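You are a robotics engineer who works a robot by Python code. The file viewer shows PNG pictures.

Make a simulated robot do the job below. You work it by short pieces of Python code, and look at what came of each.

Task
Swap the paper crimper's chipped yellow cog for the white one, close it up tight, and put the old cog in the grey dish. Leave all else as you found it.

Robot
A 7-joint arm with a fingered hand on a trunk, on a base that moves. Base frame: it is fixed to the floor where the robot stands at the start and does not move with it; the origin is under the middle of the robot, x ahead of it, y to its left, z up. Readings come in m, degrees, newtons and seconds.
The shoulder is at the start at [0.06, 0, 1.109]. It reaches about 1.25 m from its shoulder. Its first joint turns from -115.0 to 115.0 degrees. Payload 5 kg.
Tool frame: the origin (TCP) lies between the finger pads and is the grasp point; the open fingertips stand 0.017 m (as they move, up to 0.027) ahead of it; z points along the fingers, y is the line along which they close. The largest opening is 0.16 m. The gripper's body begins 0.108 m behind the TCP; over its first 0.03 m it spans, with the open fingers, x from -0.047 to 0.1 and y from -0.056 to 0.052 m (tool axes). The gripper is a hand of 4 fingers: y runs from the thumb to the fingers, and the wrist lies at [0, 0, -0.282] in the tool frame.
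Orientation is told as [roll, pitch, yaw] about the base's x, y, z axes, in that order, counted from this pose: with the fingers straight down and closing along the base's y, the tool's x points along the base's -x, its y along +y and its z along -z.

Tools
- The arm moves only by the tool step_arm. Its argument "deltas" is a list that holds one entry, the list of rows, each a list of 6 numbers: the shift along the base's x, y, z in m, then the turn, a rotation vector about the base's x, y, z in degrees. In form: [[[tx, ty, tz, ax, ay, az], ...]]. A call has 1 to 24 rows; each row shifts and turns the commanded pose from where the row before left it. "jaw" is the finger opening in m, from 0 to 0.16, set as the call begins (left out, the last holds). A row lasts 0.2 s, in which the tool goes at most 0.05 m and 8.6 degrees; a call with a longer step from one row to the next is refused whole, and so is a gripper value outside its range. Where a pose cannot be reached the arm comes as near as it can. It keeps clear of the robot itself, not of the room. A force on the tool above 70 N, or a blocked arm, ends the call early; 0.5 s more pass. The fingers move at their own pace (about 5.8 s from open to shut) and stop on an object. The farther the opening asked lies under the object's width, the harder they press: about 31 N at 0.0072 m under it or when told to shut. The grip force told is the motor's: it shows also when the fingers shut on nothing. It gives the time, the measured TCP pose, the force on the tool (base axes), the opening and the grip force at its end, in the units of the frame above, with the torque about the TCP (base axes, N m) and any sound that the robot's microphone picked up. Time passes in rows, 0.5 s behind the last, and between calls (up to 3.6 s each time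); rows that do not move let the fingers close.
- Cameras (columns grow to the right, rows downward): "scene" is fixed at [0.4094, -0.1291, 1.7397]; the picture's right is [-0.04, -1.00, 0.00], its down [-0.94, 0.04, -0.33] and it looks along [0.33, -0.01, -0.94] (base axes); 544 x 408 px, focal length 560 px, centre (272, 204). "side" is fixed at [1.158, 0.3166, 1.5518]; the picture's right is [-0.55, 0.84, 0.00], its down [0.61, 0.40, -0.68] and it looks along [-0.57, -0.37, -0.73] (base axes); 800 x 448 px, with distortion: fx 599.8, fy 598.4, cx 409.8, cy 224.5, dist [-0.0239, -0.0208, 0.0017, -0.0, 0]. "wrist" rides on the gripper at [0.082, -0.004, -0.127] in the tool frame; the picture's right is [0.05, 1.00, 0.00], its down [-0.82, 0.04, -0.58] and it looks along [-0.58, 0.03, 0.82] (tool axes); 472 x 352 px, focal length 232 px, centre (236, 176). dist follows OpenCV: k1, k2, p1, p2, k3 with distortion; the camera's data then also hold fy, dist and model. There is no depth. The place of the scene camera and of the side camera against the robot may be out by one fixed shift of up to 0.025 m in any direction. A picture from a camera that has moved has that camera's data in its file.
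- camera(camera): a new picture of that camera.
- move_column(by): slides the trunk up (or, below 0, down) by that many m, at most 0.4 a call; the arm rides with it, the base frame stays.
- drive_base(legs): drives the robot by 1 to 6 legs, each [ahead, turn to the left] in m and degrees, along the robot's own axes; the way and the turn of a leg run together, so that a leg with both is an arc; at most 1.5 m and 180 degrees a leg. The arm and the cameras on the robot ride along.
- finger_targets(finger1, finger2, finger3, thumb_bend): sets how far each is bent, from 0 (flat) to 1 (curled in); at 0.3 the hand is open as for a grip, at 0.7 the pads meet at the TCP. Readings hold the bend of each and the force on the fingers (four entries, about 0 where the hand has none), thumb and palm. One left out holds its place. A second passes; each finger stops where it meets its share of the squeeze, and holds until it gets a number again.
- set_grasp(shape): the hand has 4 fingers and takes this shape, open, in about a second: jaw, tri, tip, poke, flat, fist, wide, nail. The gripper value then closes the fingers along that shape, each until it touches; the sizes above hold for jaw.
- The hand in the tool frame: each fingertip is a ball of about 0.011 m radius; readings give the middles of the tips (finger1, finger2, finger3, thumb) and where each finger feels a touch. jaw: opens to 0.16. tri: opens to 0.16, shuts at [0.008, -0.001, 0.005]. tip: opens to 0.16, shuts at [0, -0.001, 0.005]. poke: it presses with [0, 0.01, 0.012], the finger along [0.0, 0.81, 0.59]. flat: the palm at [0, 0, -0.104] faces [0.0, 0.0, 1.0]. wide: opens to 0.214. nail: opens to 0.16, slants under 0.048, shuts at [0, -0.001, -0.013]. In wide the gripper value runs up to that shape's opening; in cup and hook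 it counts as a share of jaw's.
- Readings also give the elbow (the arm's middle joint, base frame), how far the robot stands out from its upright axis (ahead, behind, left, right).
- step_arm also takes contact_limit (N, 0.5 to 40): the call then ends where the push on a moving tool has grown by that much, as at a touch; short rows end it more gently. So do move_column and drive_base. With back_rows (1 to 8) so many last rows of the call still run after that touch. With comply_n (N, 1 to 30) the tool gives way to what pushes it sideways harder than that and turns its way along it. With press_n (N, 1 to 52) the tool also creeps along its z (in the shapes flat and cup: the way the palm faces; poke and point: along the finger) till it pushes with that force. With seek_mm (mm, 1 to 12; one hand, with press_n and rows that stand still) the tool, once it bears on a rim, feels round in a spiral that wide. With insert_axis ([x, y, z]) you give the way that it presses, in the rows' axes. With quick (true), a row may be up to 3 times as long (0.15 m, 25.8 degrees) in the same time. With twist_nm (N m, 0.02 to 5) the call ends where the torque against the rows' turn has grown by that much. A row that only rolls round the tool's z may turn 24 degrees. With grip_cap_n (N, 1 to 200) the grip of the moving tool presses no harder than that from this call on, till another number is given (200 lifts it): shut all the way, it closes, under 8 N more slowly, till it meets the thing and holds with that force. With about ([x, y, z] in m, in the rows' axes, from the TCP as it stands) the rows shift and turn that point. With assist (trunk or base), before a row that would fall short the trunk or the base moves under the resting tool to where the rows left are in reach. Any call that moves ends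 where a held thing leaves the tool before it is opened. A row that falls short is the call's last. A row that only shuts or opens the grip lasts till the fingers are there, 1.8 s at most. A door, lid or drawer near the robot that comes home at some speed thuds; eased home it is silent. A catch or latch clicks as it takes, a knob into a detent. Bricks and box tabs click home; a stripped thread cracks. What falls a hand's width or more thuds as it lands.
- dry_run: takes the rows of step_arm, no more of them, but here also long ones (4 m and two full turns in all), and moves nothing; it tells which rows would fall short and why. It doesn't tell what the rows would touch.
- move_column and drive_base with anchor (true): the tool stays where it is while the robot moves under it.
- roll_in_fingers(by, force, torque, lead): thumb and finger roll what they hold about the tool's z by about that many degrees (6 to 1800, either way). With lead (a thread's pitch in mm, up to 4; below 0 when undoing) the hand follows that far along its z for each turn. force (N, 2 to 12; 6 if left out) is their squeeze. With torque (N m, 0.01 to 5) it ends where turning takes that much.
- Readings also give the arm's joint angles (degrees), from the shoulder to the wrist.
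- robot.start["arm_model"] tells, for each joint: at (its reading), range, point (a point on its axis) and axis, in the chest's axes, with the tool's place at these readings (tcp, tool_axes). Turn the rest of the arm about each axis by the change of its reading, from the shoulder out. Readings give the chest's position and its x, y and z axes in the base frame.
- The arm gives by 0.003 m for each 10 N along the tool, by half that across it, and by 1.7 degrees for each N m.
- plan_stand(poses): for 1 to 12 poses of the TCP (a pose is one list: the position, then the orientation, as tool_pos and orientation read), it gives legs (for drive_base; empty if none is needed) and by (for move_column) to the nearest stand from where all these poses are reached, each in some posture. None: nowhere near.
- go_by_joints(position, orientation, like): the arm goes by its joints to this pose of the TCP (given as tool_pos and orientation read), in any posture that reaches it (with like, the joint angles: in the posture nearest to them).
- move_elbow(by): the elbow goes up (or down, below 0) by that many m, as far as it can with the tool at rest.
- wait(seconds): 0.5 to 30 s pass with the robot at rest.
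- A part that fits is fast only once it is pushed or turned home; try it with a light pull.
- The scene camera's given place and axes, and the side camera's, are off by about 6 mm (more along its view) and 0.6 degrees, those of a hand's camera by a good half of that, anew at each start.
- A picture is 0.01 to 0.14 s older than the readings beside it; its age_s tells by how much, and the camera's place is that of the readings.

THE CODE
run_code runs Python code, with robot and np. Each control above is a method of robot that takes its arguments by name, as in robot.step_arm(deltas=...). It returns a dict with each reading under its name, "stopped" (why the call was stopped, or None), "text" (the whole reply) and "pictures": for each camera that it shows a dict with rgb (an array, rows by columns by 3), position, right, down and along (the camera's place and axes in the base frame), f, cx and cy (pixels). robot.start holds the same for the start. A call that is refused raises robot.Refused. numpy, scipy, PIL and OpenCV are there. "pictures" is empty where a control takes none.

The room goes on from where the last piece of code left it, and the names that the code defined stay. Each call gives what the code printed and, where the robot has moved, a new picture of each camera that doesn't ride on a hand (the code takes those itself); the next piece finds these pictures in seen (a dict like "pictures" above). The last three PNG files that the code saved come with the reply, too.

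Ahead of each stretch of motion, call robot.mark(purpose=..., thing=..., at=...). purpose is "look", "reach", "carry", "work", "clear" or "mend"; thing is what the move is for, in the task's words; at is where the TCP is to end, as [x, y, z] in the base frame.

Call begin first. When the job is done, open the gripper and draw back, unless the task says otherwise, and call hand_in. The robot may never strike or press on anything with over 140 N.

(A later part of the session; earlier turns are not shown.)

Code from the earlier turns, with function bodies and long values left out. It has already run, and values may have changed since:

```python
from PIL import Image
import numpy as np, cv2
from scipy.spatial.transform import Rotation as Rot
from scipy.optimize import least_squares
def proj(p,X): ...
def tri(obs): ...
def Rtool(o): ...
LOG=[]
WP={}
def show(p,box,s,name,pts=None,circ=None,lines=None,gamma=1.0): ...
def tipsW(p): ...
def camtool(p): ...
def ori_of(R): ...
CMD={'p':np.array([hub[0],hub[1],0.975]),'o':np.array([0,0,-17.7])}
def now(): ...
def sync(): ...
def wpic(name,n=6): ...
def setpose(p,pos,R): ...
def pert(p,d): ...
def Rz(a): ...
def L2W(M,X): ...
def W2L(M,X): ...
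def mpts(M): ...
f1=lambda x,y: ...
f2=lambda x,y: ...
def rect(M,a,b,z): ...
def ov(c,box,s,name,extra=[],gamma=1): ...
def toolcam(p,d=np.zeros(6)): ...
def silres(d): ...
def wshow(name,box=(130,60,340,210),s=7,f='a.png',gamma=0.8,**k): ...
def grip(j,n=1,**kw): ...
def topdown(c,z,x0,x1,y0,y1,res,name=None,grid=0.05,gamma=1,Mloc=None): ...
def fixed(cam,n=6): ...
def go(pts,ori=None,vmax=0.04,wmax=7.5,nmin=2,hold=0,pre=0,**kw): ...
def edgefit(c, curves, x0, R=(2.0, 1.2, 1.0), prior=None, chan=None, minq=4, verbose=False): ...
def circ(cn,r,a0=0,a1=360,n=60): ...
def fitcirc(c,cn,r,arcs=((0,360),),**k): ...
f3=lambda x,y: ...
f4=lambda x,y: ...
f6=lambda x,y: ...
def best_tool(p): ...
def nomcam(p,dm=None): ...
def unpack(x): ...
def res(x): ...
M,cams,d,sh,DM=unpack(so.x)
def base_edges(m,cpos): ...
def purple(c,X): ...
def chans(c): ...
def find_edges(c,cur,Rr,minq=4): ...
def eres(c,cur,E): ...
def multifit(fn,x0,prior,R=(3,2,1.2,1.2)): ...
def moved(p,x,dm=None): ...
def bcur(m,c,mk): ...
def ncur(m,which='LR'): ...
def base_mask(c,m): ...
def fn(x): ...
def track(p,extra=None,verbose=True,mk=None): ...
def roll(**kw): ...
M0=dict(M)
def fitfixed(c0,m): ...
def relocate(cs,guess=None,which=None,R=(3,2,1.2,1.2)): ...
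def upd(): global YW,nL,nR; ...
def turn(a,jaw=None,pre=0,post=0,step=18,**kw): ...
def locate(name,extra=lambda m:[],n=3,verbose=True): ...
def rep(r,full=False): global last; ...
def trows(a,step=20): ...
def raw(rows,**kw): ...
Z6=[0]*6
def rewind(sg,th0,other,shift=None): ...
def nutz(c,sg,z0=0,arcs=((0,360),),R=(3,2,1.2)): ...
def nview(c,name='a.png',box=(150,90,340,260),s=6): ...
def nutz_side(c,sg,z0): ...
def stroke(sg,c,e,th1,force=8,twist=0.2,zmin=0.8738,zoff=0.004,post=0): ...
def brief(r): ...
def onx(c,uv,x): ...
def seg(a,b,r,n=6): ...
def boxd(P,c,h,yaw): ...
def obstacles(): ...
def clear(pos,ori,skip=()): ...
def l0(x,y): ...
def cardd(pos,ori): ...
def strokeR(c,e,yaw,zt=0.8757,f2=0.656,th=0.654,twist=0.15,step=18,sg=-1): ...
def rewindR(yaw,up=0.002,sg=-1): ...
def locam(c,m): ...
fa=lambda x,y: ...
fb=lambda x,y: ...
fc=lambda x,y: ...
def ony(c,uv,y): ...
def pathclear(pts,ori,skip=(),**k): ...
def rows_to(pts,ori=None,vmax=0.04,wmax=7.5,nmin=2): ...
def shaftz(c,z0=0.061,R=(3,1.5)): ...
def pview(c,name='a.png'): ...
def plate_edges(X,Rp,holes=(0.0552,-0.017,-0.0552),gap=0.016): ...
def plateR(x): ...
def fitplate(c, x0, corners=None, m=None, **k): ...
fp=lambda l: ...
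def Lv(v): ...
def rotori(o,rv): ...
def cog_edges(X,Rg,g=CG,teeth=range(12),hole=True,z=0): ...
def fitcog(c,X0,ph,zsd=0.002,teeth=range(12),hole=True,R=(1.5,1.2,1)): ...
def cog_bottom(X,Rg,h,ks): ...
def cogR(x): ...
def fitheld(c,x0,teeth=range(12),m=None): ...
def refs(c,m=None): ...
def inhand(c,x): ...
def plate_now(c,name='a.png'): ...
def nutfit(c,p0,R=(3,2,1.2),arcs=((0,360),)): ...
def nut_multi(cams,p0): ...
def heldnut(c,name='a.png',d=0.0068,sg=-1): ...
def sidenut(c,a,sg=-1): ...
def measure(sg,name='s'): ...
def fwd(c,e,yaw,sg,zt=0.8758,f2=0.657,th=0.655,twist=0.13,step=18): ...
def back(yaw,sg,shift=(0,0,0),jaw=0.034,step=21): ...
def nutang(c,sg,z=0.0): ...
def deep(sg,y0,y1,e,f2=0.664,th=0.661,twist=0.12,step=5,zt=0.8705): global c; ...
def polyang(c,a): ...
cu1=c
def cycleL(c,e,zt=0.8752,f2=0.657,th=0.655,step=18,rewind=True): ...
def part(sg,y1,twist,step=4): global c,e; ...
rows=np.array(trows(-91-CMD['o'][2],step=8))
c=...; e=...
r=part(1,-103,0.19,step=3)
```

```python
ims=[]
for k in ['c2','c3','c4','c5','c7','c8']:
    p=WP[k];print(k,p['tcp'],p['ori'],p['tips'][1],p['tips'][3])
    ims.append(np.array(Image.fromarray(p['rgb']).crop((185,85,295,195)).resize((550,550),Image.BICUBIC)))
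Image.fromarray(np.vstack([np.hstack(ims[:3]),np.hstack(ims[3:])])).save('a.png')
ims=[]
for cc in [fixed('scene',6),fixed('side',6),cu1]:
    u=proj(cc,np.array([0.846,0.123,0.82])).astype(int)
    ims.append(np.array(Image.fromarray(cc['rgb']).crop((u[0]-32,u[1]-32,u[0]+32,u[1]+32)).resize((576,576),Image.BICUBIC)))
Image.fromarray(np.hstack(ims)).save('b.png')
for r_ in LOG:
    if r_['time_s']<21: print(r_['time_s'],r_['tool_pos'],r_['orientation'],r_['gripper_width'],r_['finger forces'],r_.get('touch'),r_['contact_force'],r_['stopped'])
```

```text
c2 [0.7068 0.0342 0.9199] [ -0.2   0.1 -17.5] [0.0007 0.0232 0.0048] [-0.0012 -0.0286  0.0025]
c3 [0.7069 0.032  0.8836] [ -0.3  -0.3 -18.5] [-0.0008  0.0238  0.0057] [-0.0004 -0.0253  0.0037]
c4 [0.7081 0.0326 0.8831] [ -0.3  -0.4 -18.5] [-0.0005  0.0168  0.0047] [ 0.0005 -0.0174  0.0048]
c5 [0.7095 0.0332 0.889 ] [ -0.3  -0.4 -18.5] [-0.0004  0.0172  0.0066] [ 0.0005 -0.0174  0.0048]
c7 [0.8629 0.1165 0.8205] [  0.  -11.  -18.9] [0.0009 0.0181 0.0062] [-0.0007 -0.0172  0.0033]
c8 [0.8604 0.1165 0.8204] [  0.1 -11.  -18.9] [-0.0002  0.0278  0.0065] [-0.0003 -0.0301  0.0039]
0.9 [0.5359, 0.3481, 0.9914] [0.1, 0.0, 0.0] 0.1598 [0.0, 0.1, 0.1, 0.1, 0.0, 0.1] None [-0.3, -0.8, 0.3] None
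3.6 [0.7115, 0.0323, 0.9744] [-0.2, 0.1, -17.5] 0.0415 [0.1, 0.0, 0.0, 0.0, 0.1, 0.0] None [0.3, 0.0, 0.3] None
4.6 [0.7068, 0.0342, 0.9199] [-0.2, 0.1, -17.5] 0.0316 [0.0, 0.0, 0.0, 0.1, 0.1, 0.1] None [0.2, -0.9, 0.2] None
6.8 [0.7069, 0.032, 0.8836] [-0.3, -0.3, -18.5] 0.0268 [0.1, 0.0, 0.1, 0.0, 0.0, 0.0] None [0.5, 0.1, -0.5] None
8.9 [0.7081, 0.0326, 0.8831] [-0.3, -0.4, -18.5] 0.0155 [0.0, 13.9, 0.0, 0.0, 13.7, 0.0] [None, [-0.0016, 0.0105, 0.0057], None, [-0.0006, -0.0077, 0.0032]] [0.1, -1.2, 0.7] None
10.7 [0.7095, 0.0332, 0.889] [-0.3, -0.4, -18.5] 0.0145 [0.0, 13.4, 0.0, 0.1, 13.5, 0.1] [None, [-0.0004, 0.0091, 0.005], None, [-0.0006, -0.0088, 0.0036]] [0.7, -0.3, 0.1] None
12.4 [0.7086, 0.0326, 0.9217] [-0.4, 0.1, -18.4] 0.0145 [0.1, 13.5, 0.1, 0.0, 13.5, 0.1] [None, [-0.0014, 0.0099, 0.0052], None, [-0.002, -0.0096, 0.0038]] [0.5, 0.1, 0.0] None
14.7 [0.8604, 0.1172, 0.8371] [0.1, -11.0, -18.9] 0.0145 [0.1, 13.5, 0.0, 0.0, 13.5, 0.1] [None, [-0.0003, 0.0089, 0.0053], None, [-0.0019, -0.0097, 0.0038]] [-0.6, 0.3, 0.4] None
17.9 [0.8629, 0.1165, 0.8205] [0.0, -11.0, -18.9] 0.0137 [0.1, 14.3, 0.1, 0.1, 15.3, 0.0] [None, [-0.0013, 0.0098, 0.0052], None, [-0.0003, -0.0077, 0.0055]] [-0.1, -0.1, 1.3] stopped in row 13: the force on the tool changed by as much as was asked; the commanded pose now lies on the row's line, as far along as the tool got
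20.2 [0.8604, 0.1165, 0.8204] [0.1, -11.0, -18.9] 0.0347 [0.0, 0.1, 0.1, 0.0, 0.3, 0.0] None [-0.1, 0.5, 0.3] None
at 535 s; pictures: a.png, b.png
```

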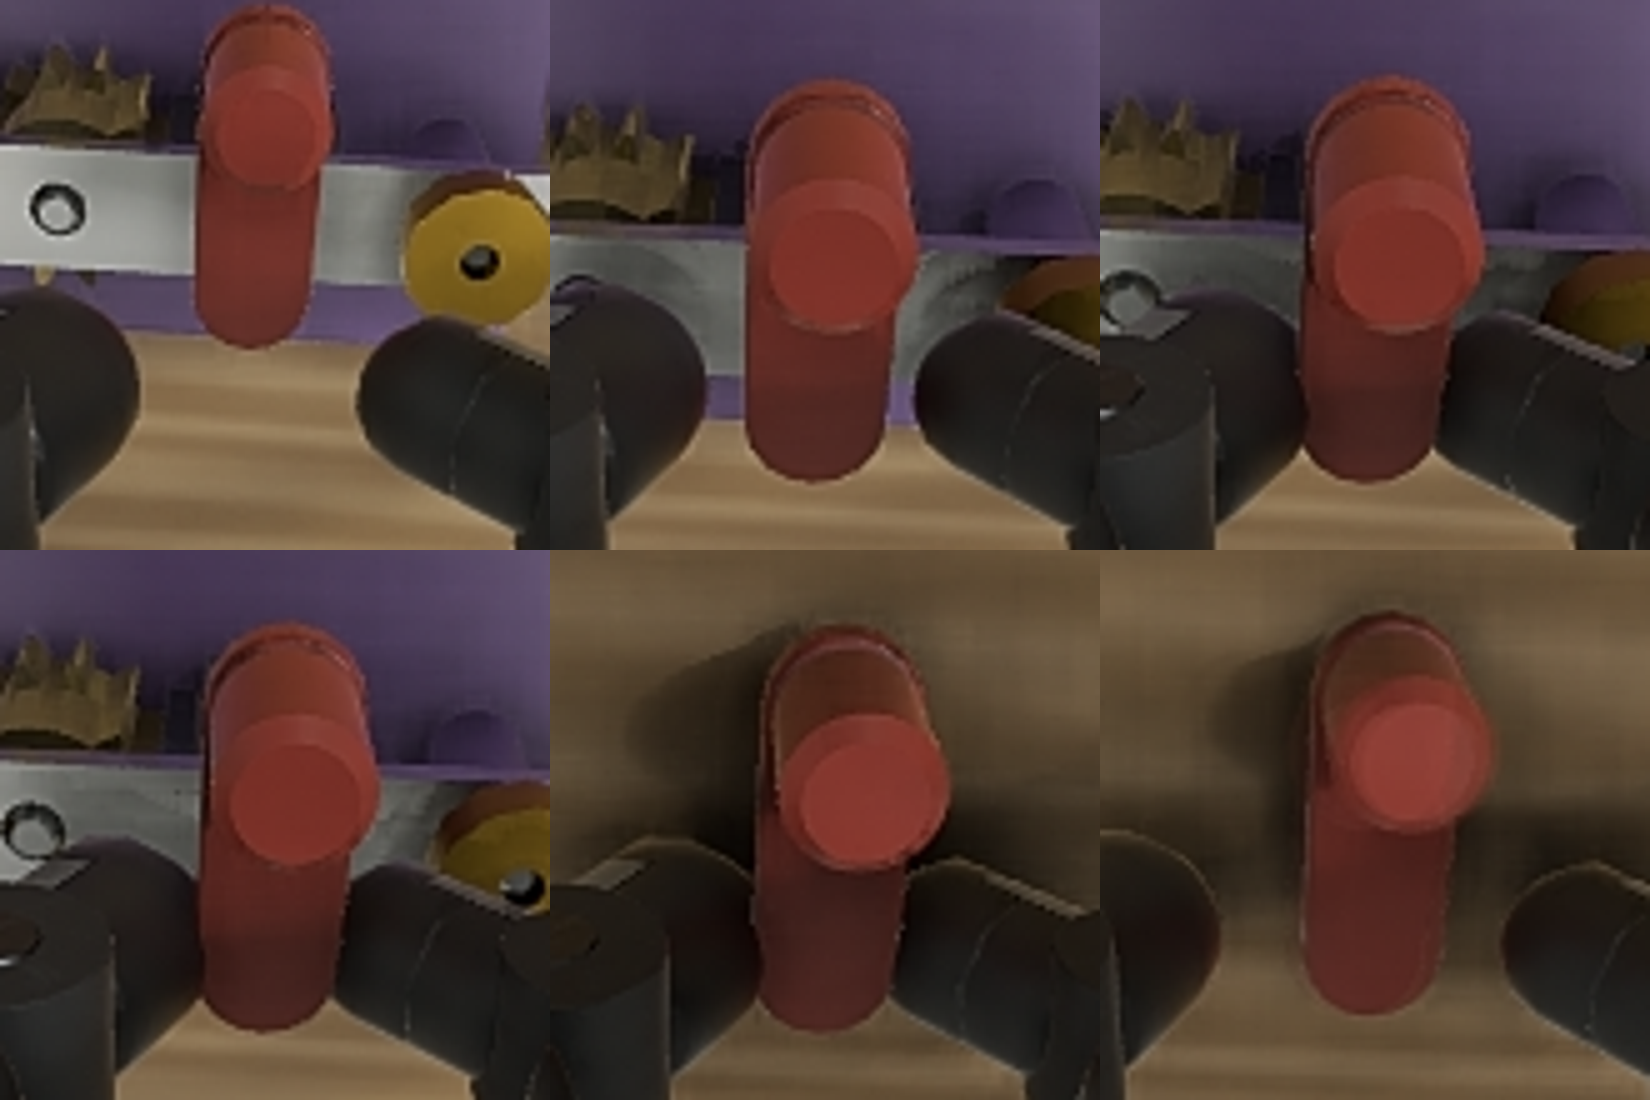

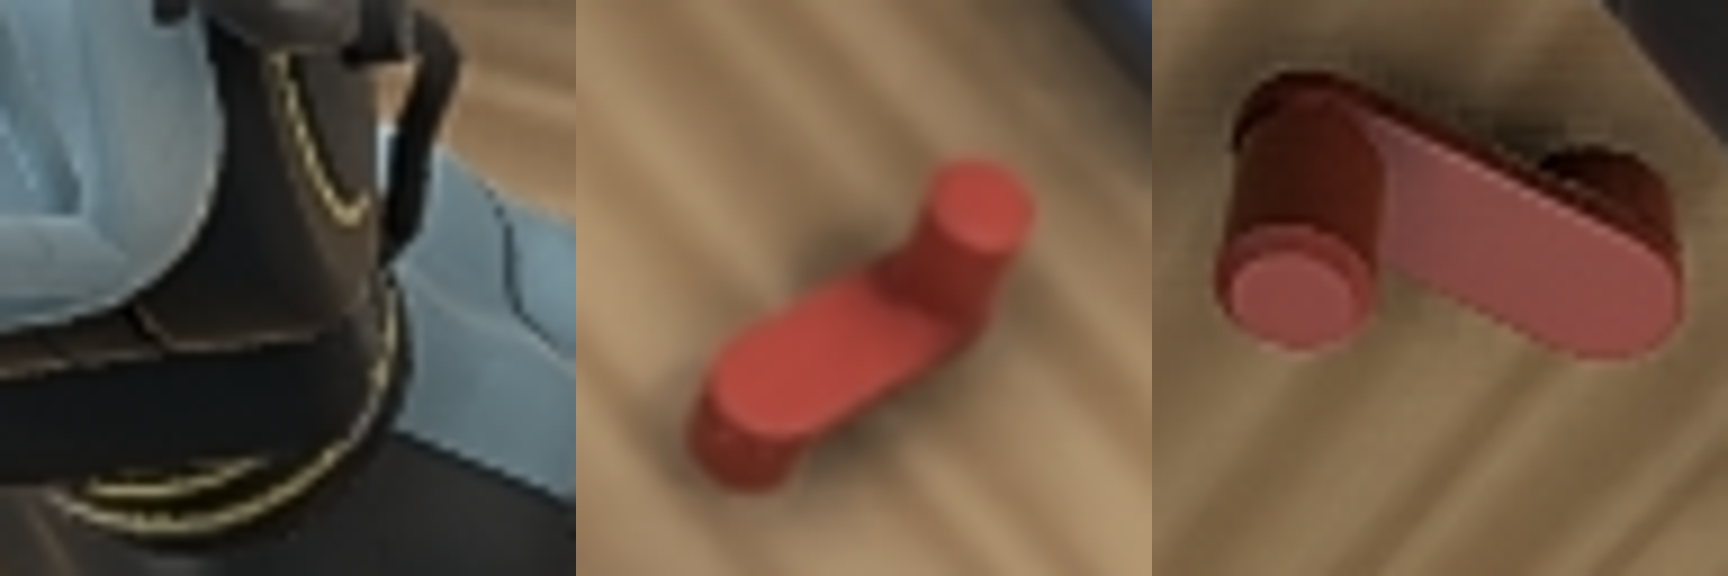

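```python
CK=dict(rc=0.009,L=0.034,hk=0.0225,rk=0.0062)
def crankR(x):  # x: pos(3), tilt about its y (knob down +), roll about its x, heading of the knob
    return Rz(x[5])@Rot.from_euler('xy',[x[4],x[3]],degrees=True).as_matrix()
def crank_edges(X,Rk,g=None,arc=(95,265),side=(0.002,0.014)):
    g=g or CK;f=lambda P:np.array(P)@Rk.T+X
    out=[f(circ(np.zeros(3),g['rc'],*arc,n=24)),f(circ(np.array([g['L'],0,g['hk']]),g['rk'],n=30))]
    for s in (1,-1): out.append(f(np.linspace([side[0],s*g['rc'],0],[side[1],s*g['rc'],0],10)))
    return out
Msave=dict(M);M.update(x=M0['x'],y=M0['y'],yaw=M0['yaw']);upd()
cs0=[track(WP[k]) for k in ('c1','c2','c3','c4')];sh0=L2W(M,[0,M['g'],M['zC']])
M.update(Msave);upd()
def fn(x):
    g=dict(zip(('rc','L','hk','rk'),x[4:]));return [(cc,[(e_,'rgb') for e_ in crank_edges(x[:3],crankR([0,0,0,0,0,x[3]]),g)]) for cc in cs0[:3]]
x0=np.r_[sh0,M0['yaw']+179.2,0.009,0.034,0.0225,0.0058]
x=multifit(fn,x0,lambda x:(x-x0)/np.r_[0.0004,0.0004,0.001,2,0.001,0.001,0.001,0.001],R=(1.5,1.2,1.0,1.0))
print(x,(x-x0)[:3]*1000,multifit.sd*1000)
CK=dict(zip(('rc','L','hk','rk'),x[4:]));xs0=x.copy()
ims=[]
for cc in cs0[1:]:
    show(cc,(185,80,295,190),5,'t.png',lines=crank_edges(x[:3],crankR([0,0,0,0,0,x[3]])),gamma=0.7);ims.append(np.array(Image.open('t.png')))
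Image.fromarray(np.hstack(ims)).save('a.png')
print('in tool c4',cs0[3]['R'].T@(x[:3]-cs0[3]['T'])*1000)
```

```text
[40, 40, 24, 23] tool [0.7105 0.0327 0.9769] [ -0.18   0.11 -17.47] true-cmd [ 1.2 -0.5  1.9] true-read [-1.   0.4  2.5] sd [0.22 0.23 0.44] cost 13.7
[11, 40, 21, 22] tool [0.707  0.0346 0.9208] [ -0.26   0.06 -17.51] true-cmd [0.8 0.1 0.8] true-read [0.2 0.4 0.9] sd [0.17 0.17 0.33] cost 6.0
[5, 40, 23, 22] tool [0.708  0.0326 0.8833] [ -0.24  -0.35 -18.5 ] true-cmd [-0.5 -0.2 -0.7] true-read [ 1.1  0.6 -0.3] sd [0.12 0.13 0.23] cost 4.5
[0, 40, 23, 22] tool [0.7092 0.0328 0.8828] [ -0.24  -0.36 -18.45] true-cmd [-0.3 -0.2 -0.4] true-read [ 1.1  0.2 -0.3] sd [0.12 0.14 0.24] cost 3.5
[  0.7098   0.032    0.8832 162.0753   0.0089   0.0338   0.023    0.0061] [ 0.2265 -0.285   0.6008] [  0.2463   0.0916   0.4288 197.2228   0.0688   0.3243   0.6753   0.0641]
in tool c4 [-0.7894 -0.6011 -0.4502]
at 535 s; pictures: t.png, a.png
```

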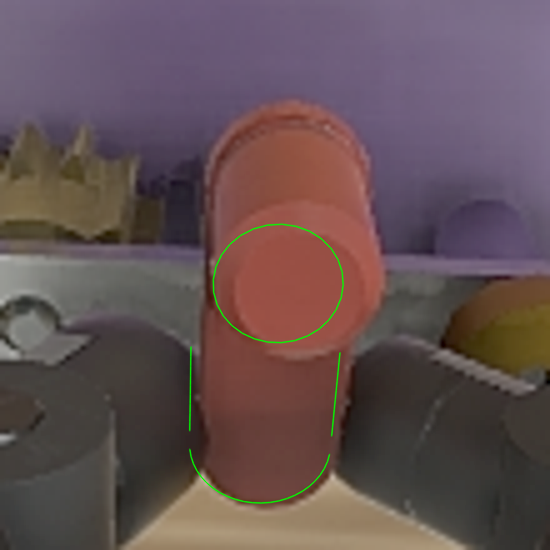

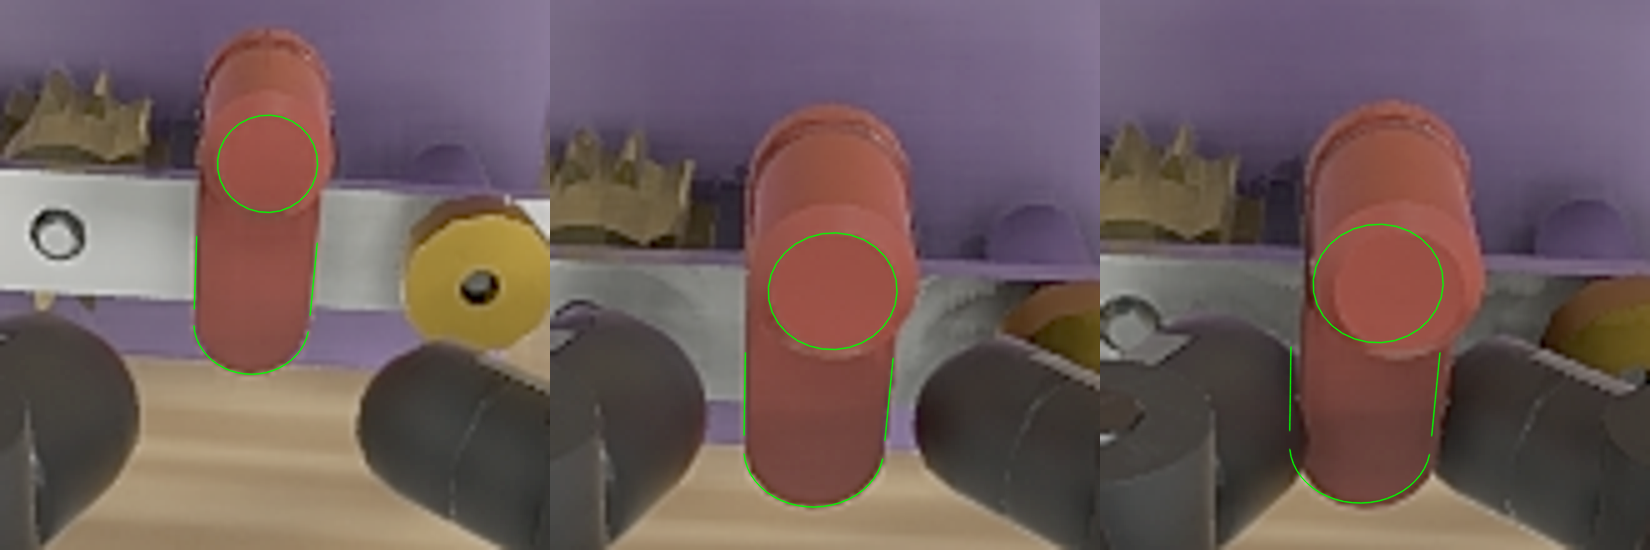

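```python
cc8=moved(WP['c8'],np.zeros(6));sd_=fixed('side',6)
# rough start from hand-picked points
u1c=proj(cu1,np.array([0.846,0.123,0.82])).astype(int)-32;usc=proj(sd_,np.array([0.846,0.123,0.82])).astype(int)-32
obs=[(cu1,u1c+np.array([[1612-1152,300],[1294-1152,297]])/9),(sd_,usc+np.array([[773-576,380],[983-576,204]])/9),(cc8,np.array([185,85])+np.array([[1372-1100,955-550],[1422-1100,760-550]])/5)]
def res(x):
    P=np.array([[0,0,0],[CK['L'],0,CK['hk']]])@crankR(x).T+x[:3];return np.r_[np.concatenate([(proj(cc,P)-u).ravel() for cc,u in obs]),x[4]/5]
x=least_squares(res,[0.86,0.117,0.82,13,0,161],x_scale='jac').x;print(x,res(x).round(1))
x0=np.r_[x,np.zeros(3)]
def fn(x):
    E=crank_edges(x[:3],crankR(x),side=(0.002,0.02))
    return [(cu1,[(e_,'rgb') for e_ in E]),(moved(WP['c8'],np.r_[x[6:],0,0,0]),[(e_,'rgb') for e_ in E]),(sd_,[(e_,'rgb') for k,e_ in enumerate(E) if k!=1])]
x=multifit(fn,x0,lambda x:(x-x0)/np.r_[[0.003]*3,5,5,5,[0.0012]*3],R=(1.5,1.2,1,1));print(x,multifit.sd);xk=x[:6].copy()
ims=[]
for cc,_ in fn(x):
    u=proj(cc,np.array([0.843,0.123,0.822])).astype(int);w=45
    show(cc,(u[0]-w,u[1]-w,u[0]+w,u[1]+w),6,'t.png',lines=crank_edges(x[:3],crankR(x),side=(0.002,0.02))+[circ(np.array([0,0,-0.016]),0.0089)@crankR(x).T+x[:3]],gamma=0.7);ims.append(np.array(Image.open('t.png')))
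Image.fromarray(np.hstack(ims)).save('a.png')
```

```text
[  0.865    0.118    0.8173  17.1415   0.     158.2194] [-0.9  0.2  1.   0.1 -0.4  0.4  0.5 -0.3  0.4  0.2 -0.2 -0.3  0. ]
[  0.8644   0.1179   0.8166  16.3706   2.1736 160.6422  -0.0008   0.0001
  -0.0005] [0.0001 0.0002 0.0002 0.2193 0.7521 0.5284 0.0004 0.0002 0.0005]
at 535 s; pictures: t.png, a.png
```

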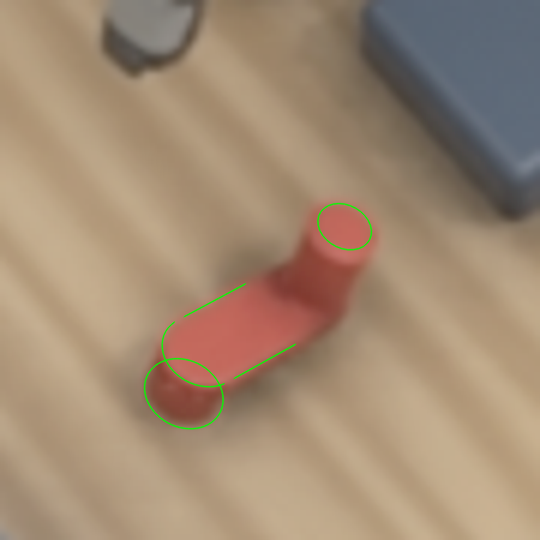

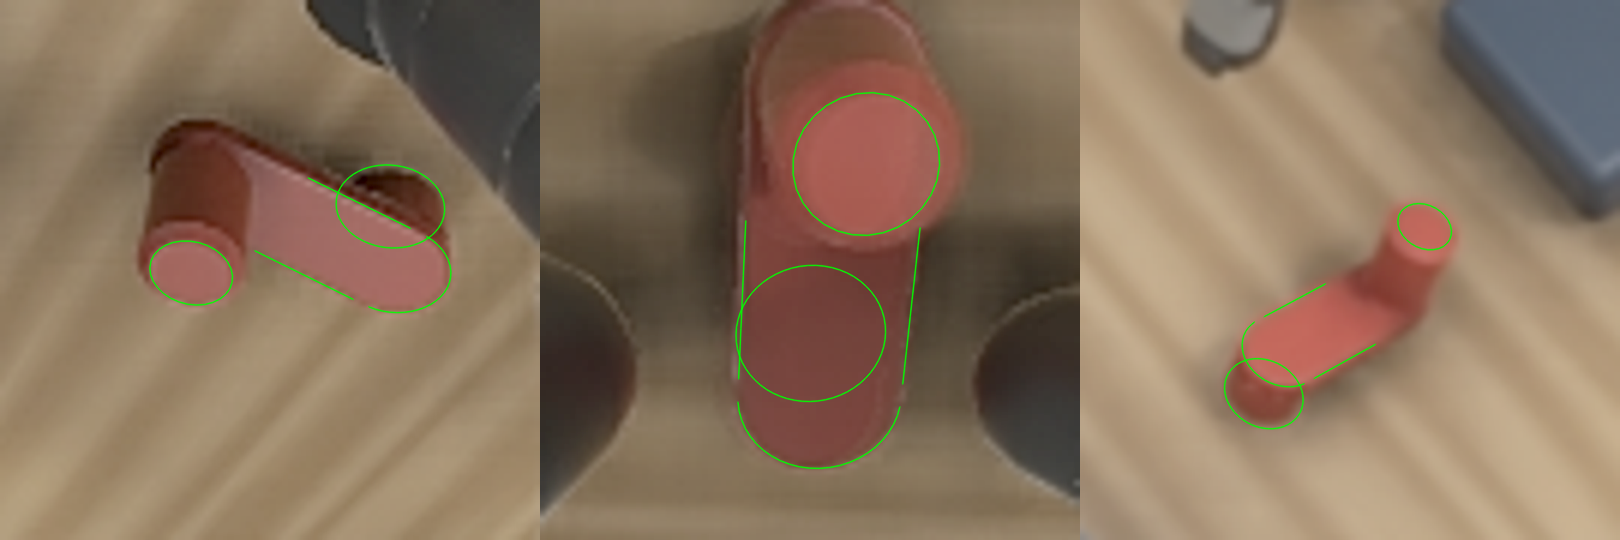

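```python
QUIET=False
CMD['o']=ori_of(c['R'])
Rk=crankR([0,0,0,xk[3],0,xk[5]]);Rt=Rk@np.diag([1,-1,-1]);ok=ori_of(Rt);print(ok)
gk=xk[:3]+Rk[:,2]*0.0035+Rk[:,0]*0.001;print(gk,clear(gk,ok,skip=('crank',)))
robot.mark(purpose='clear',thing='second thumb nut',at=[float(a) for a in CMD['p']])
r=raw([Z6,Z6],jaw=0.033)
pts=[CMD['p']+[0,0,0.03],gk+Rk[:,2]*0.075,gk+Rk[:,2]*0.028]
ROT=[0.2,0.95];pathclear(pts,ok,vmax=0.035)
robot.mark(purpose='reach',thing='red crank',at=[float(a) for a in gk])
r=go(pts,ok,vmax=0.035);ROT=[0,1]
c=locate('k1')
def fitcrank(c,x0,name='a.png',R=(2,1.5,1.2,1),pr=(0.003,0.003,0.003,3,3,3),more=(),**k):
    x0=np.array(x0,float)
    def fn(x):
        E=crank_edges(x[:3],crankR(x),**k);return [(c,[(e_,'rgb') for e_ in E])]+[(m_,[(e_,'rgb') for j,e_ in enumerate(E) if j!=1]) for m_ in more]
    x=multifit(fn,x0,lambda x:(x-x0)/np.array(pr),R=R)
    print('crank',x.round(4),'sd',(multifit.sd*[1e3,1e3,1e3,1,1,1]).round(2),'in tool',(c['R'].T@(x[:3]-c['T'])*1000).round(2))
    u=proj(c,x[:3]+crankR(x)@[0.015,0,0]).astype(int);w=60
    show(c,(u[0]-w,u[1]-w,u[0]+w,u[1]+w),7,name,lines=crank_edges(x[:3],crankR(x),**k),gamma=0.7);return x
x=fitcrank(c,xk,pr=(0.002,0.002,0.0005,1,2,2))
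```

```text
[  0.     -16.3706 -19.3578]
[0.8626 0.1186 0.8196] [('dish', 16), ('rack', 45), ('base', 55)]
time_s: 537.4 | tool_pos: [0.7257, 0.0679, 0.8666] | orientation: [0.1, -0.2, -101.4] | contact_force: [0.7, 0.7, 0.2] | mean force: [-0.27, -0.09, -0.07] | ft_torque: [-0.02, -0.02, -0.05] | gripper_width: 0.0338 | grip_force: 0.0 | finger forces: [0.0, 0.0, 0.1, 0.1, 0.1, 0.1] | fingertips: [[0.03, 0.1244, -0.0155], [0.0004, 0.0273, 0.007], [-0.0299, 0.1208, -0.0114], [-0.0002, -0.0291, 0.0042]]
[('works', 0), ('works', 3), ('works', 12), ('works', 12), ('works', 11), ('works', 10), ('works', 10), ('works', 13), ('works', 21), ('works', 32), ('works', 43), ('crank', 45), ('crank', 39), ('crank', 28), ('crank', 19), ('crank', 12), ('crank', 10)]
time_s: 541.2 | tool_pos: [0.8547, 0.1203, 0.8473] | orientation: [0.2, -16.3, -19.6] | contact_force: [-0.9, 0.1, 0.7] | ft_torque: [-0.01, -0.05, 0.01] | gripper_width: 0.0338 | grip_force: 0.0 | finger forces: [0.1, 0.0, 0.1, 0.1, 0.0, 0.0] | fingertips: [[0.03, 0.1244, -0.0155], [0.0004, 0.0273, 0.007], [-0.0298, 0.1234, -0.0128], [-0.0002, -0.0291, 0.0042]]
  cmd [0.8551 0.1212 0.8465] [  0.     -16.3706 -19.3578] cam [0.8545 0.1215 0.8488] [  0.22 -16.49 -19.74]
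crimper [  0.7064   0.0167 -20.6564] moved [-0.4  0.3 -0.2] tool [0.8554 0.1204 0.8475] [  0.2 -16.4 -19.7] true-cmd [ 0.3 -0.8  1. ] true-read [0.7 0.1 0.2] cost 11
crank [  0.865    0.1172   0.8165  16.2672   2.818  160.5956] sd [0.45 0.19 0.44 0.31 1.24 0.87] in tool [-0.97  0.08 32.65]
at 541 s; pictures: scene, side, a.png
```

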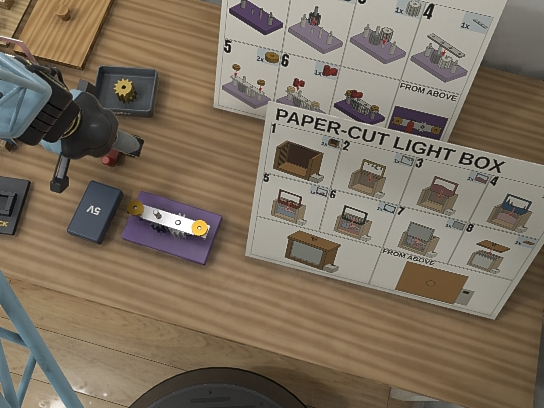

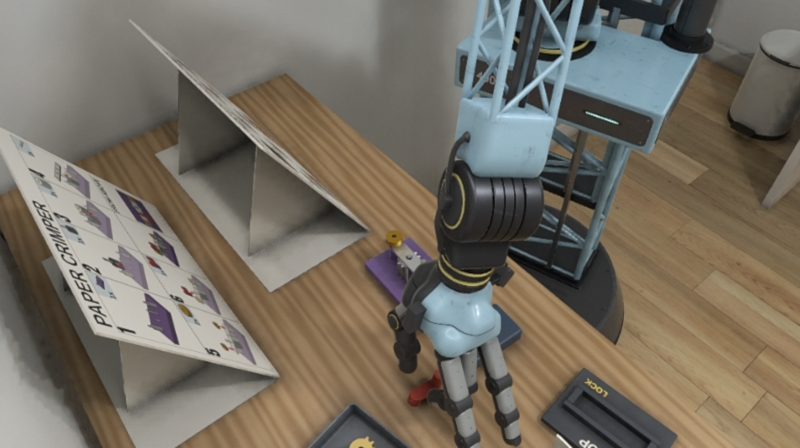

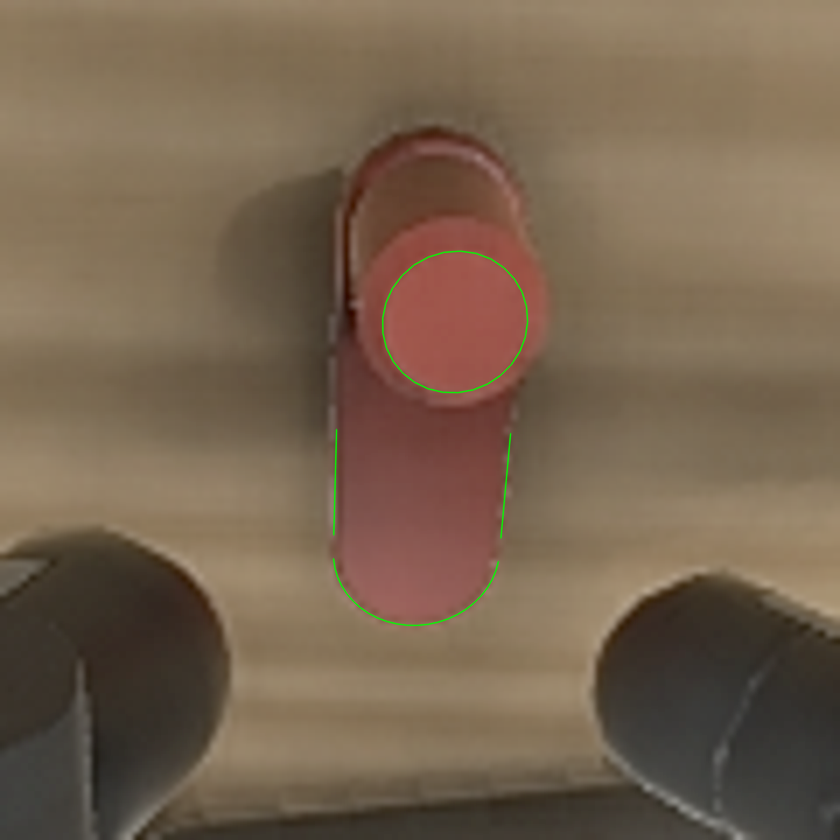

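```python
CMD['p']=c['T'].copy();CMD['o']=ori_of(c['R']);xk=x.copy()
tg=c['T']+c['R']@[0.0002,0.0003,0.030];print(tg)
r=go([tg],vmax=0.008,contact_limit=2.5,jaw=0.028)
c=locate('k2');x=fitcrank(c,xk,pr=(0.002,0.002,0.0005,1,2,2))
```

```text
[0.8633 0.118  0.8187]
time_s: 543.5 | tool_pos: [0.8613, 0.1185, 0.8204] | orientation: [0.1, -16.3, -19.7] | contact_force: [-0.3, -0.1, 3.5] | ft_torque: [-0.09, 0.02, 0.04] | gripper_width: 0.0263 | grip_force: 0.0 | finger forces: [0.0, 0.0, 0.1, 0.0, 2.4, 0.1] | fingertips: [[0.0303, 0.1222, -0.0123], [0.0004, 0.0237, 0.0071], [-0.0293, 0.1246, -0.0154], [0.0006, -0.0257, 0.0037]] | touch: [-, -, -, [0.0085, -0.0305, 0.0194]] | stopped in row 6: the force on the tool changed by as much as was asked; the commanded pose now lies on the row's line, as far along as the tool got
  cmd [0.8627 0.1182 0.821 ] [  0.2097 -16.396  -19.6698] cam [0.8629 0.1195 0.8223] [  0.15 -16.52 -19.59]
crimper [  0.7065   0.0167 -20.7432] moved [ 0.1 -0.  -0.1] tool [0.8629 0.1192 0.8206] [  0.1 -16.4 -19.6] true-cmd [ 0.2  1.  -0.4] true-read [1.6 0.7 0.2] cost 11
crank [  0.8651   0.117    0.8165  16.1774   3.4731 160.7926] sd [0.45 0.19 0.37 0.27 1.18 0.81] in tool [-1.5 -1.4  4.7]
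at 544 s; pictures: scene, side, a.png
```

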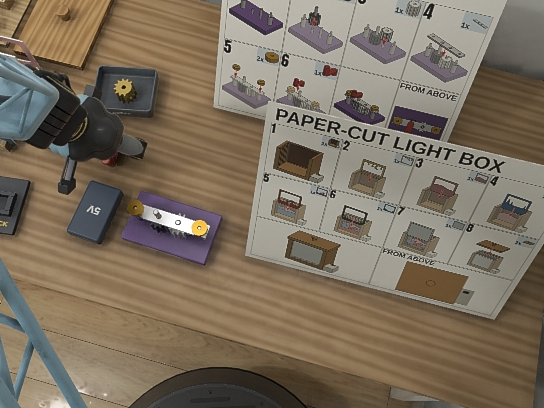

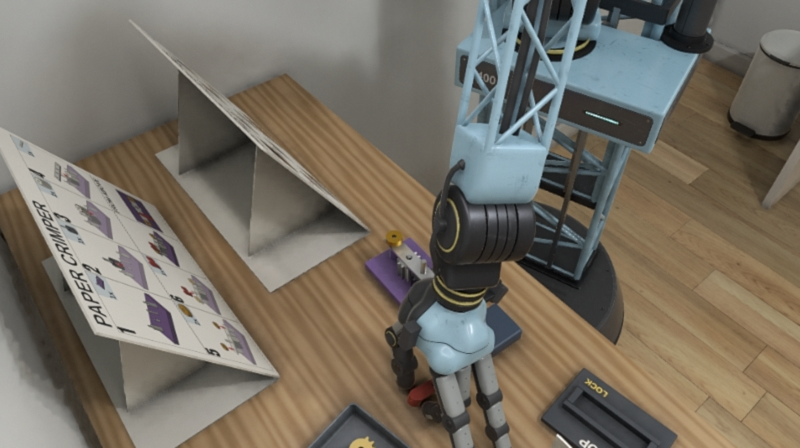

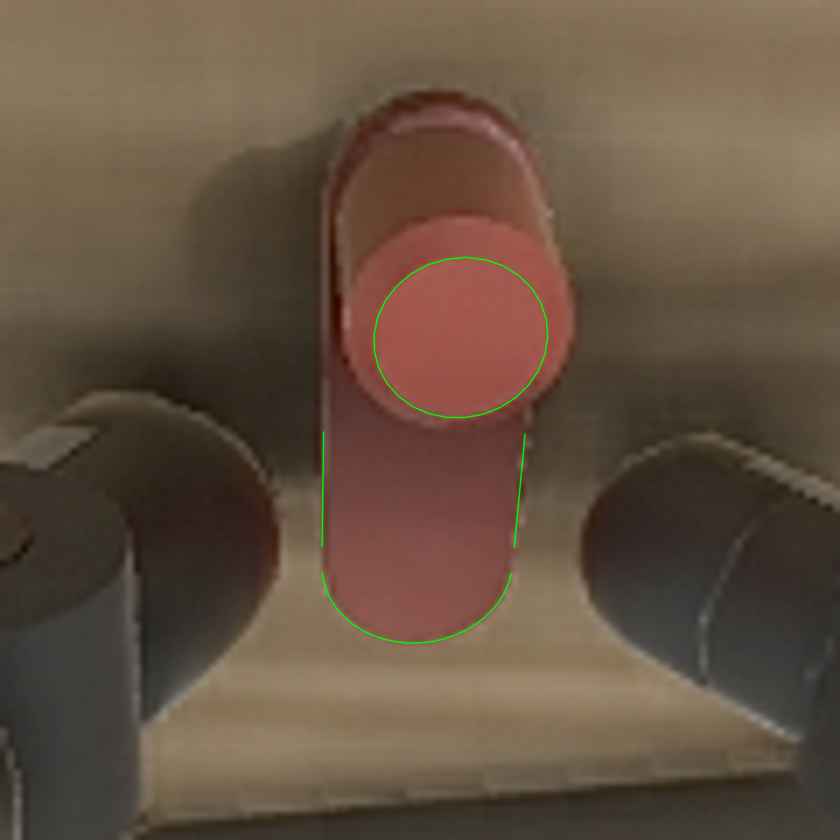

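```python
CMD['p']=c['T'].copy();CMD['o']=ori_of(c['R']);xk=x.copy()
KT=c['R'].T@(x[:3]-c['T']);KR=c['R'].T@crankR(x)
r=raw([Z6],jaw=0.0,grip_cap_n=11);ff=r['finger forces'];assert min(ff[1],ff[4])>3
shaft=L2W(M,[0,M['g'],0.061])
robot.mark(purpose='carry',thing='red crank',at=[float(shaft[0]),float(shaft[1]),0.888])
r=go([CMD['p']+[-0.002,0.001,0.018]],vmax=0.006)
c=locate('k3')
def crank_guess(c):
    R_=c['R']@KR;h,t,ro=Rot.from_matrix(R_).as_euler('ZYX',degrees=True);return np.r_[c['T']+c['R']@KT,t,ro,h]
x=fitcrank(c,crank_guess(c),pr=(0.001,0.002,0.0007,3,3,3),side=(0.006,0.014),arc=(110,250))
```

```text
time_s: 545.1 | tool_pos: [0.8613, 0.1187, 0.8203] | orientation: [0.1, -16.3, -19.6] | contact_force: [0.7, 0.3, 2.0] | mean force: [-0.14, -0.65, 2.48] | ft_torque: [-0.05, 0.0, 0.0] | gripper_width: 0.0139 | grip_force: 5.1 | finger forces: [0.0, 4.7, 0.1, 0.0, 6.9, 0.0] | fingertips: [[0.0298, 0.1091, -0.0023], [-0.0004, 0.0167, 0.0062], [-0.03, 0.1076, -0.002], [0.0003, -0.02, 0.0042]] | touch: [-, [0.0001, 0.0095, 0.0056], -, [0.0014, -0.0138, 0.0092]]
time_s: 546.7 | tool_pos: [0.8601, 0.1205, 0.8378] | orientation: [0.2, -16.3, -19.7] | contact_force: [-0.6, 0.5, 0.6] | ft_torque: [0.0, 0.03, -0.02] | gripper_width: 0.0148 | grip_force: 5.0 | finger forces: [0.0, 4.8, 0.0, 0.1, 4.8, 0.0] | fingertips: [[0.03, 0.1013, 0.0005], [-0.0004, 0.0167, 0.0062], [-0.0305, 0.1006, 0.0021], [0.0003, -0.02, 0.0042]] | touch: [-, [0.0001, 0.009, 0.0043], -, [0.0001, -0.0092, 0.005]]
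  cmd [0.8609 0.1202 0.8386] [  0.1279 -16.4113 -19.6497] cam [0.8598 0.1225 0.8379] [  0.31 -16.44 -19.72]
crimper [  0.7065   0.0166 -20.8458] moved [-0.  -0.1 -0.1] tool [0.8608 0.1209 0.838 ] [  0.3 -16.4 -19.7] true-cmd [-0.1  0.7 -0.6] true-read [0.7 0.4 0.2] cost 11
crank [  0.8637   0.1194   0.8343  17.0428   2.0534 160.5684] sd [0.56 0.25 0.46 0.3  1.56 1.12] in tool [-1.98 -0.46  4.42]
at 547 s; pictures: scene, side, a.png
```

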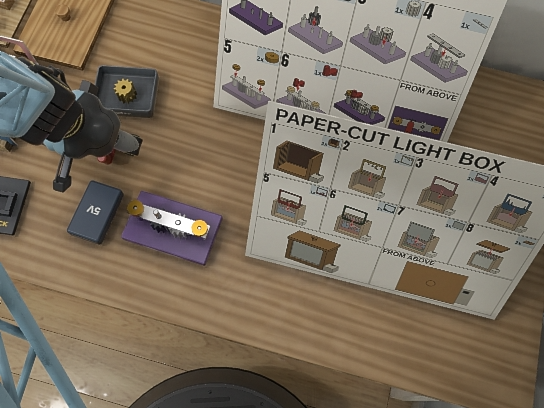

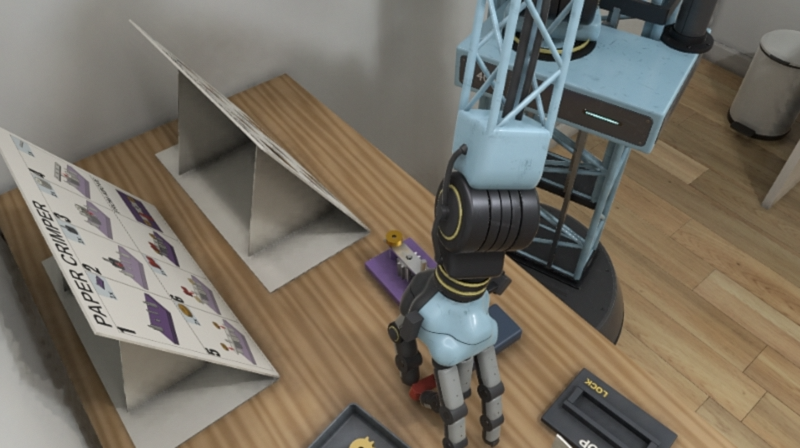

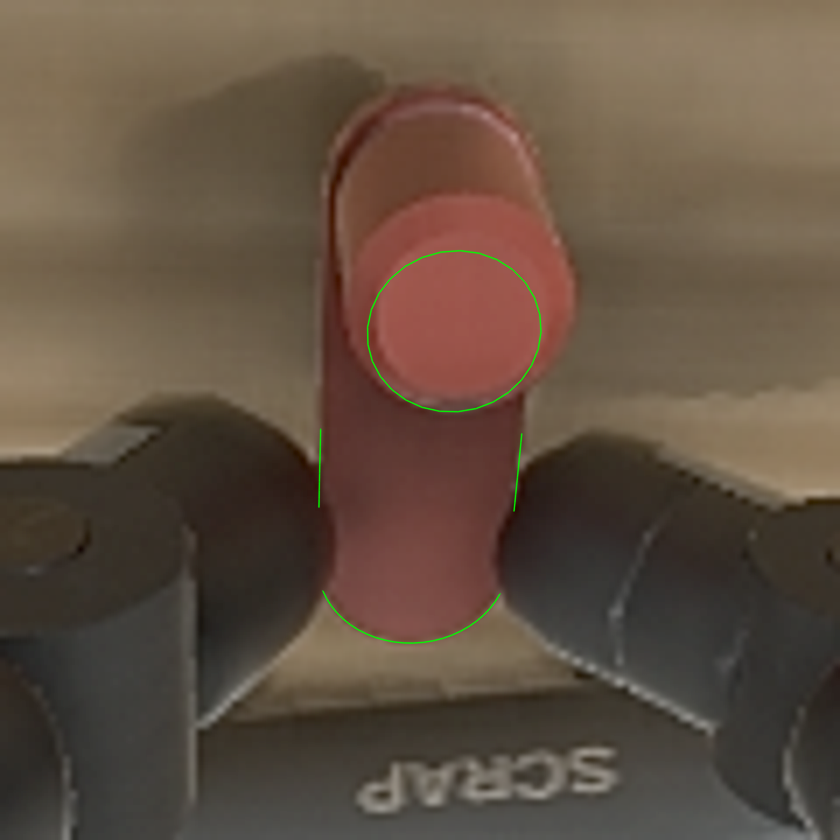

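```python
def crank_edges(X,Rk,g=None,arc=(95,265),side=(0.002,0.014),extra=True):
    g=g or CK;f=lambda P:np.array(P)@Rk.T+X
    out=[f(circ(np.zeros(3),g['rc'],*arc,n=24)),f(circ(np.array([g['L'],0,g['hk']]),g['rk'],-140,140,n=30))]
    for s in (1,-1): out.append(f(np.linspace([side[0],s*g['rc'],0],[side[1],s*g['rc'],0],10)))
    if extra:
        out.append(f(circ(np.array([g['L'],0,g['hk']-g['ch']]),g['ro'],-120,120,n=30)))
        out.append(f(circ(np.array([g['L'],0,-g['ta']]),g['rc'],-55,55,n=20)))
    return out
names=('rc','L','hk','rk','ch','ro','ta')
def fn(x):
    g=dict(zip(names,x[4:]));return [(cc,[(e_,'rgb') for e_ in crank_edges(x[:3],crankR([0,0,0,0,0,x[3]]),g)]) for cc in cs0[:3]]
x0=np.r_[xs0,0.002,0.008,0.005]
xx=multifit(fn,x0,lambda x:(x-x0)/np.r_[0.0003,0.0003,0.0005,2,[0.001]*7],R=(1.5,1.2,1.0,1.0));print(xx)
CK=dict(zip(names,xx[4:]));xs1=xx.copy()
show(cs0[2],(185,80,295,190),7,'b.png',lines=crank_edges(xx[:3],crankR([0,0,0,0,0,xx[3]])),gamma=0.7)
g0=crank_guess(c)+[0,0,0,3,0,0]
HK=dict(pr=(0.001,0.002,0.0007,3,3,3),side=(0.006,0.014),arc=(110,250))
x=fitcrank(c,g0,R=(1.5,1.2,1,1),**HK)
x4=fitcrank(cs0[3],np.r_[xx[:3]+[0.0003,0.001,0],0,1.5,xx[3]],name='c.png',R=(1.5,1.2,1,1),**HK)
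```

```text
[  0.7099   0.032    0.8831 162.228    0.0089   0.0337   0.0227   0.0061
   0.0016   0.0083   0.005 ]
crank [  0.8642   0.1192   0.8338  18.6179   0.7191 161.7214] sd [0.29 0.14 0.28 0.25 0.57 0.41] in tool [-2.37 -0.48  5.07]
crank [  0.7105   0.0329   0.8836  -0.2279   0.6272 161.0477] sd [0.16 0.11 0.28 0.16 0.37 0.34] in tool [-1.21  0.54 -0.82]
at 547 s; pictures: b.png, a.png, c.png
```

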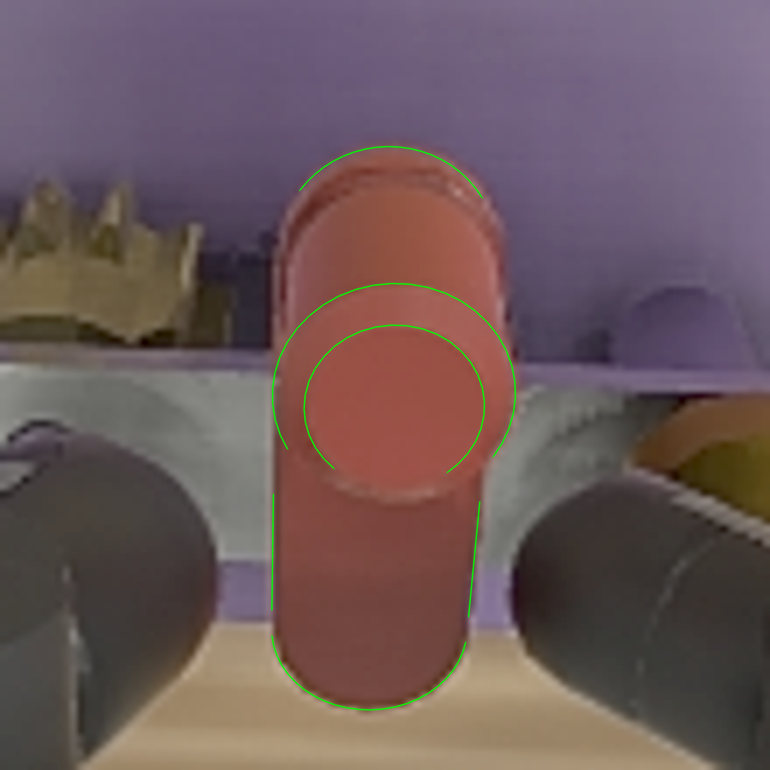

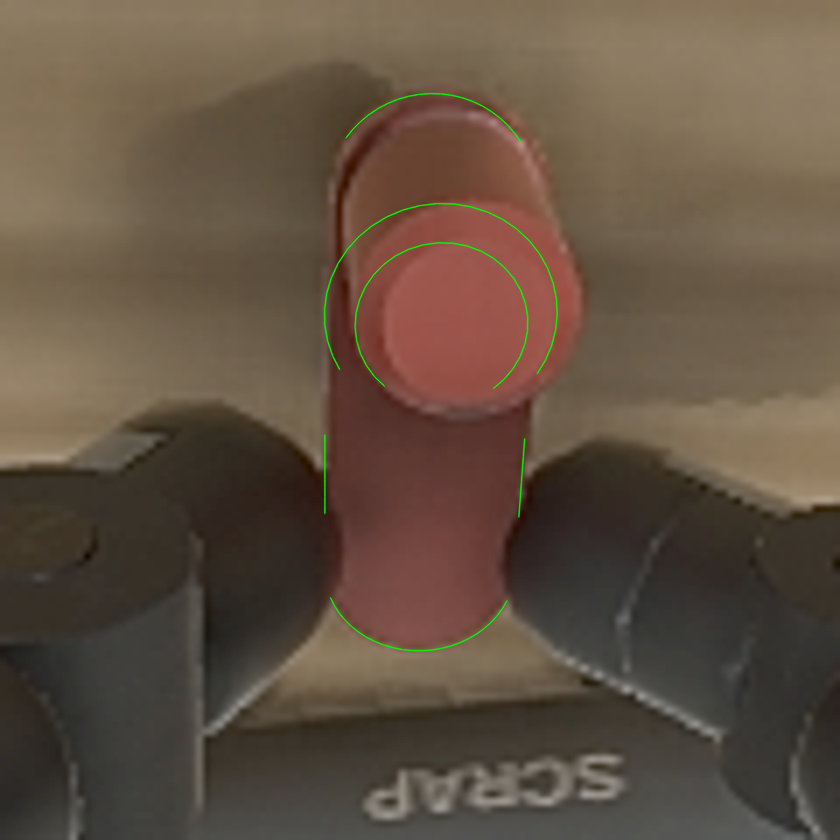

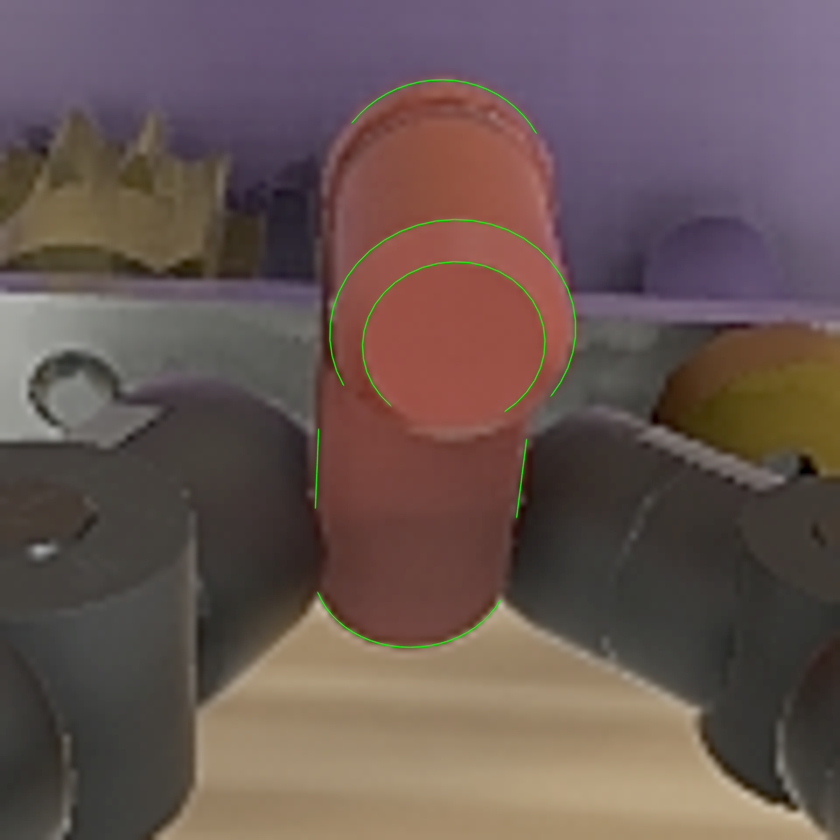

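```python
x=fitcrank(c,[0.8642,0.1192,0.8338,18.8,4.0,160.7],R=(1.5,1.2,1,1),**HK)
KT=c['R'].T@(x[:3]-c['T']);KR=c['R'].T@crankR(x);print(KT*1000,KR.round(3))
M.update(x=0.7065,y=0.0166,yaw=-20.6);upd()
Rgoal=crankR([0,0,0,0,0,M['yaw']+180])@KR.T;og=ori_of(Rgoal);print(og)
hub=L2W(M,[0,M['g'],0.061+0.015+0.004]);hv=hub-Rgoal@KT;print(hv)
CMD['p']=c['T'].copy();CMD['o']=ori_of(c['R'])
pts=[CMD['p']+[-0.01,-0.004,0.05],np.r_[hv[:2]+[0.025,0.014],0.918],hv+[0,0,0.008],hv]
ROT=[0.1,0.8];pathclear(pts,og,vmax=0.015);ROT=[0,1]
```

```text
crank [  0.8643   0.1194   0.8337  19.0362   4.8295 161.5595] sd [0.26 0.13 0.26 0.2  0.53 0.4 ] in tool [-2.42 -0.25  5.18]
[-2.4232 -0.2532  5.1772] [[ 0.999 -0.017  0.048]
 [-0.021 -0.996  0.081]
 [ 0.046 -0.082 -0.996]]
[  4.6755   2.7545 -21.5915]
[0.7104 0.0331 0.9028]
[('crank', 7), ('crank', 14), ('crank', 25), ('crank', 35), ('crank', 43), ('crank', 47), ('crank', 50), ('works', 43), ('works', 37), ('works', 32), ('works', 29), ('shaft', 24), ('shaft', 20), ('shaft', 18), ('shaft', 20), ('works', 18), ('works', 15)]
at 547 s; pictures: a.png
```

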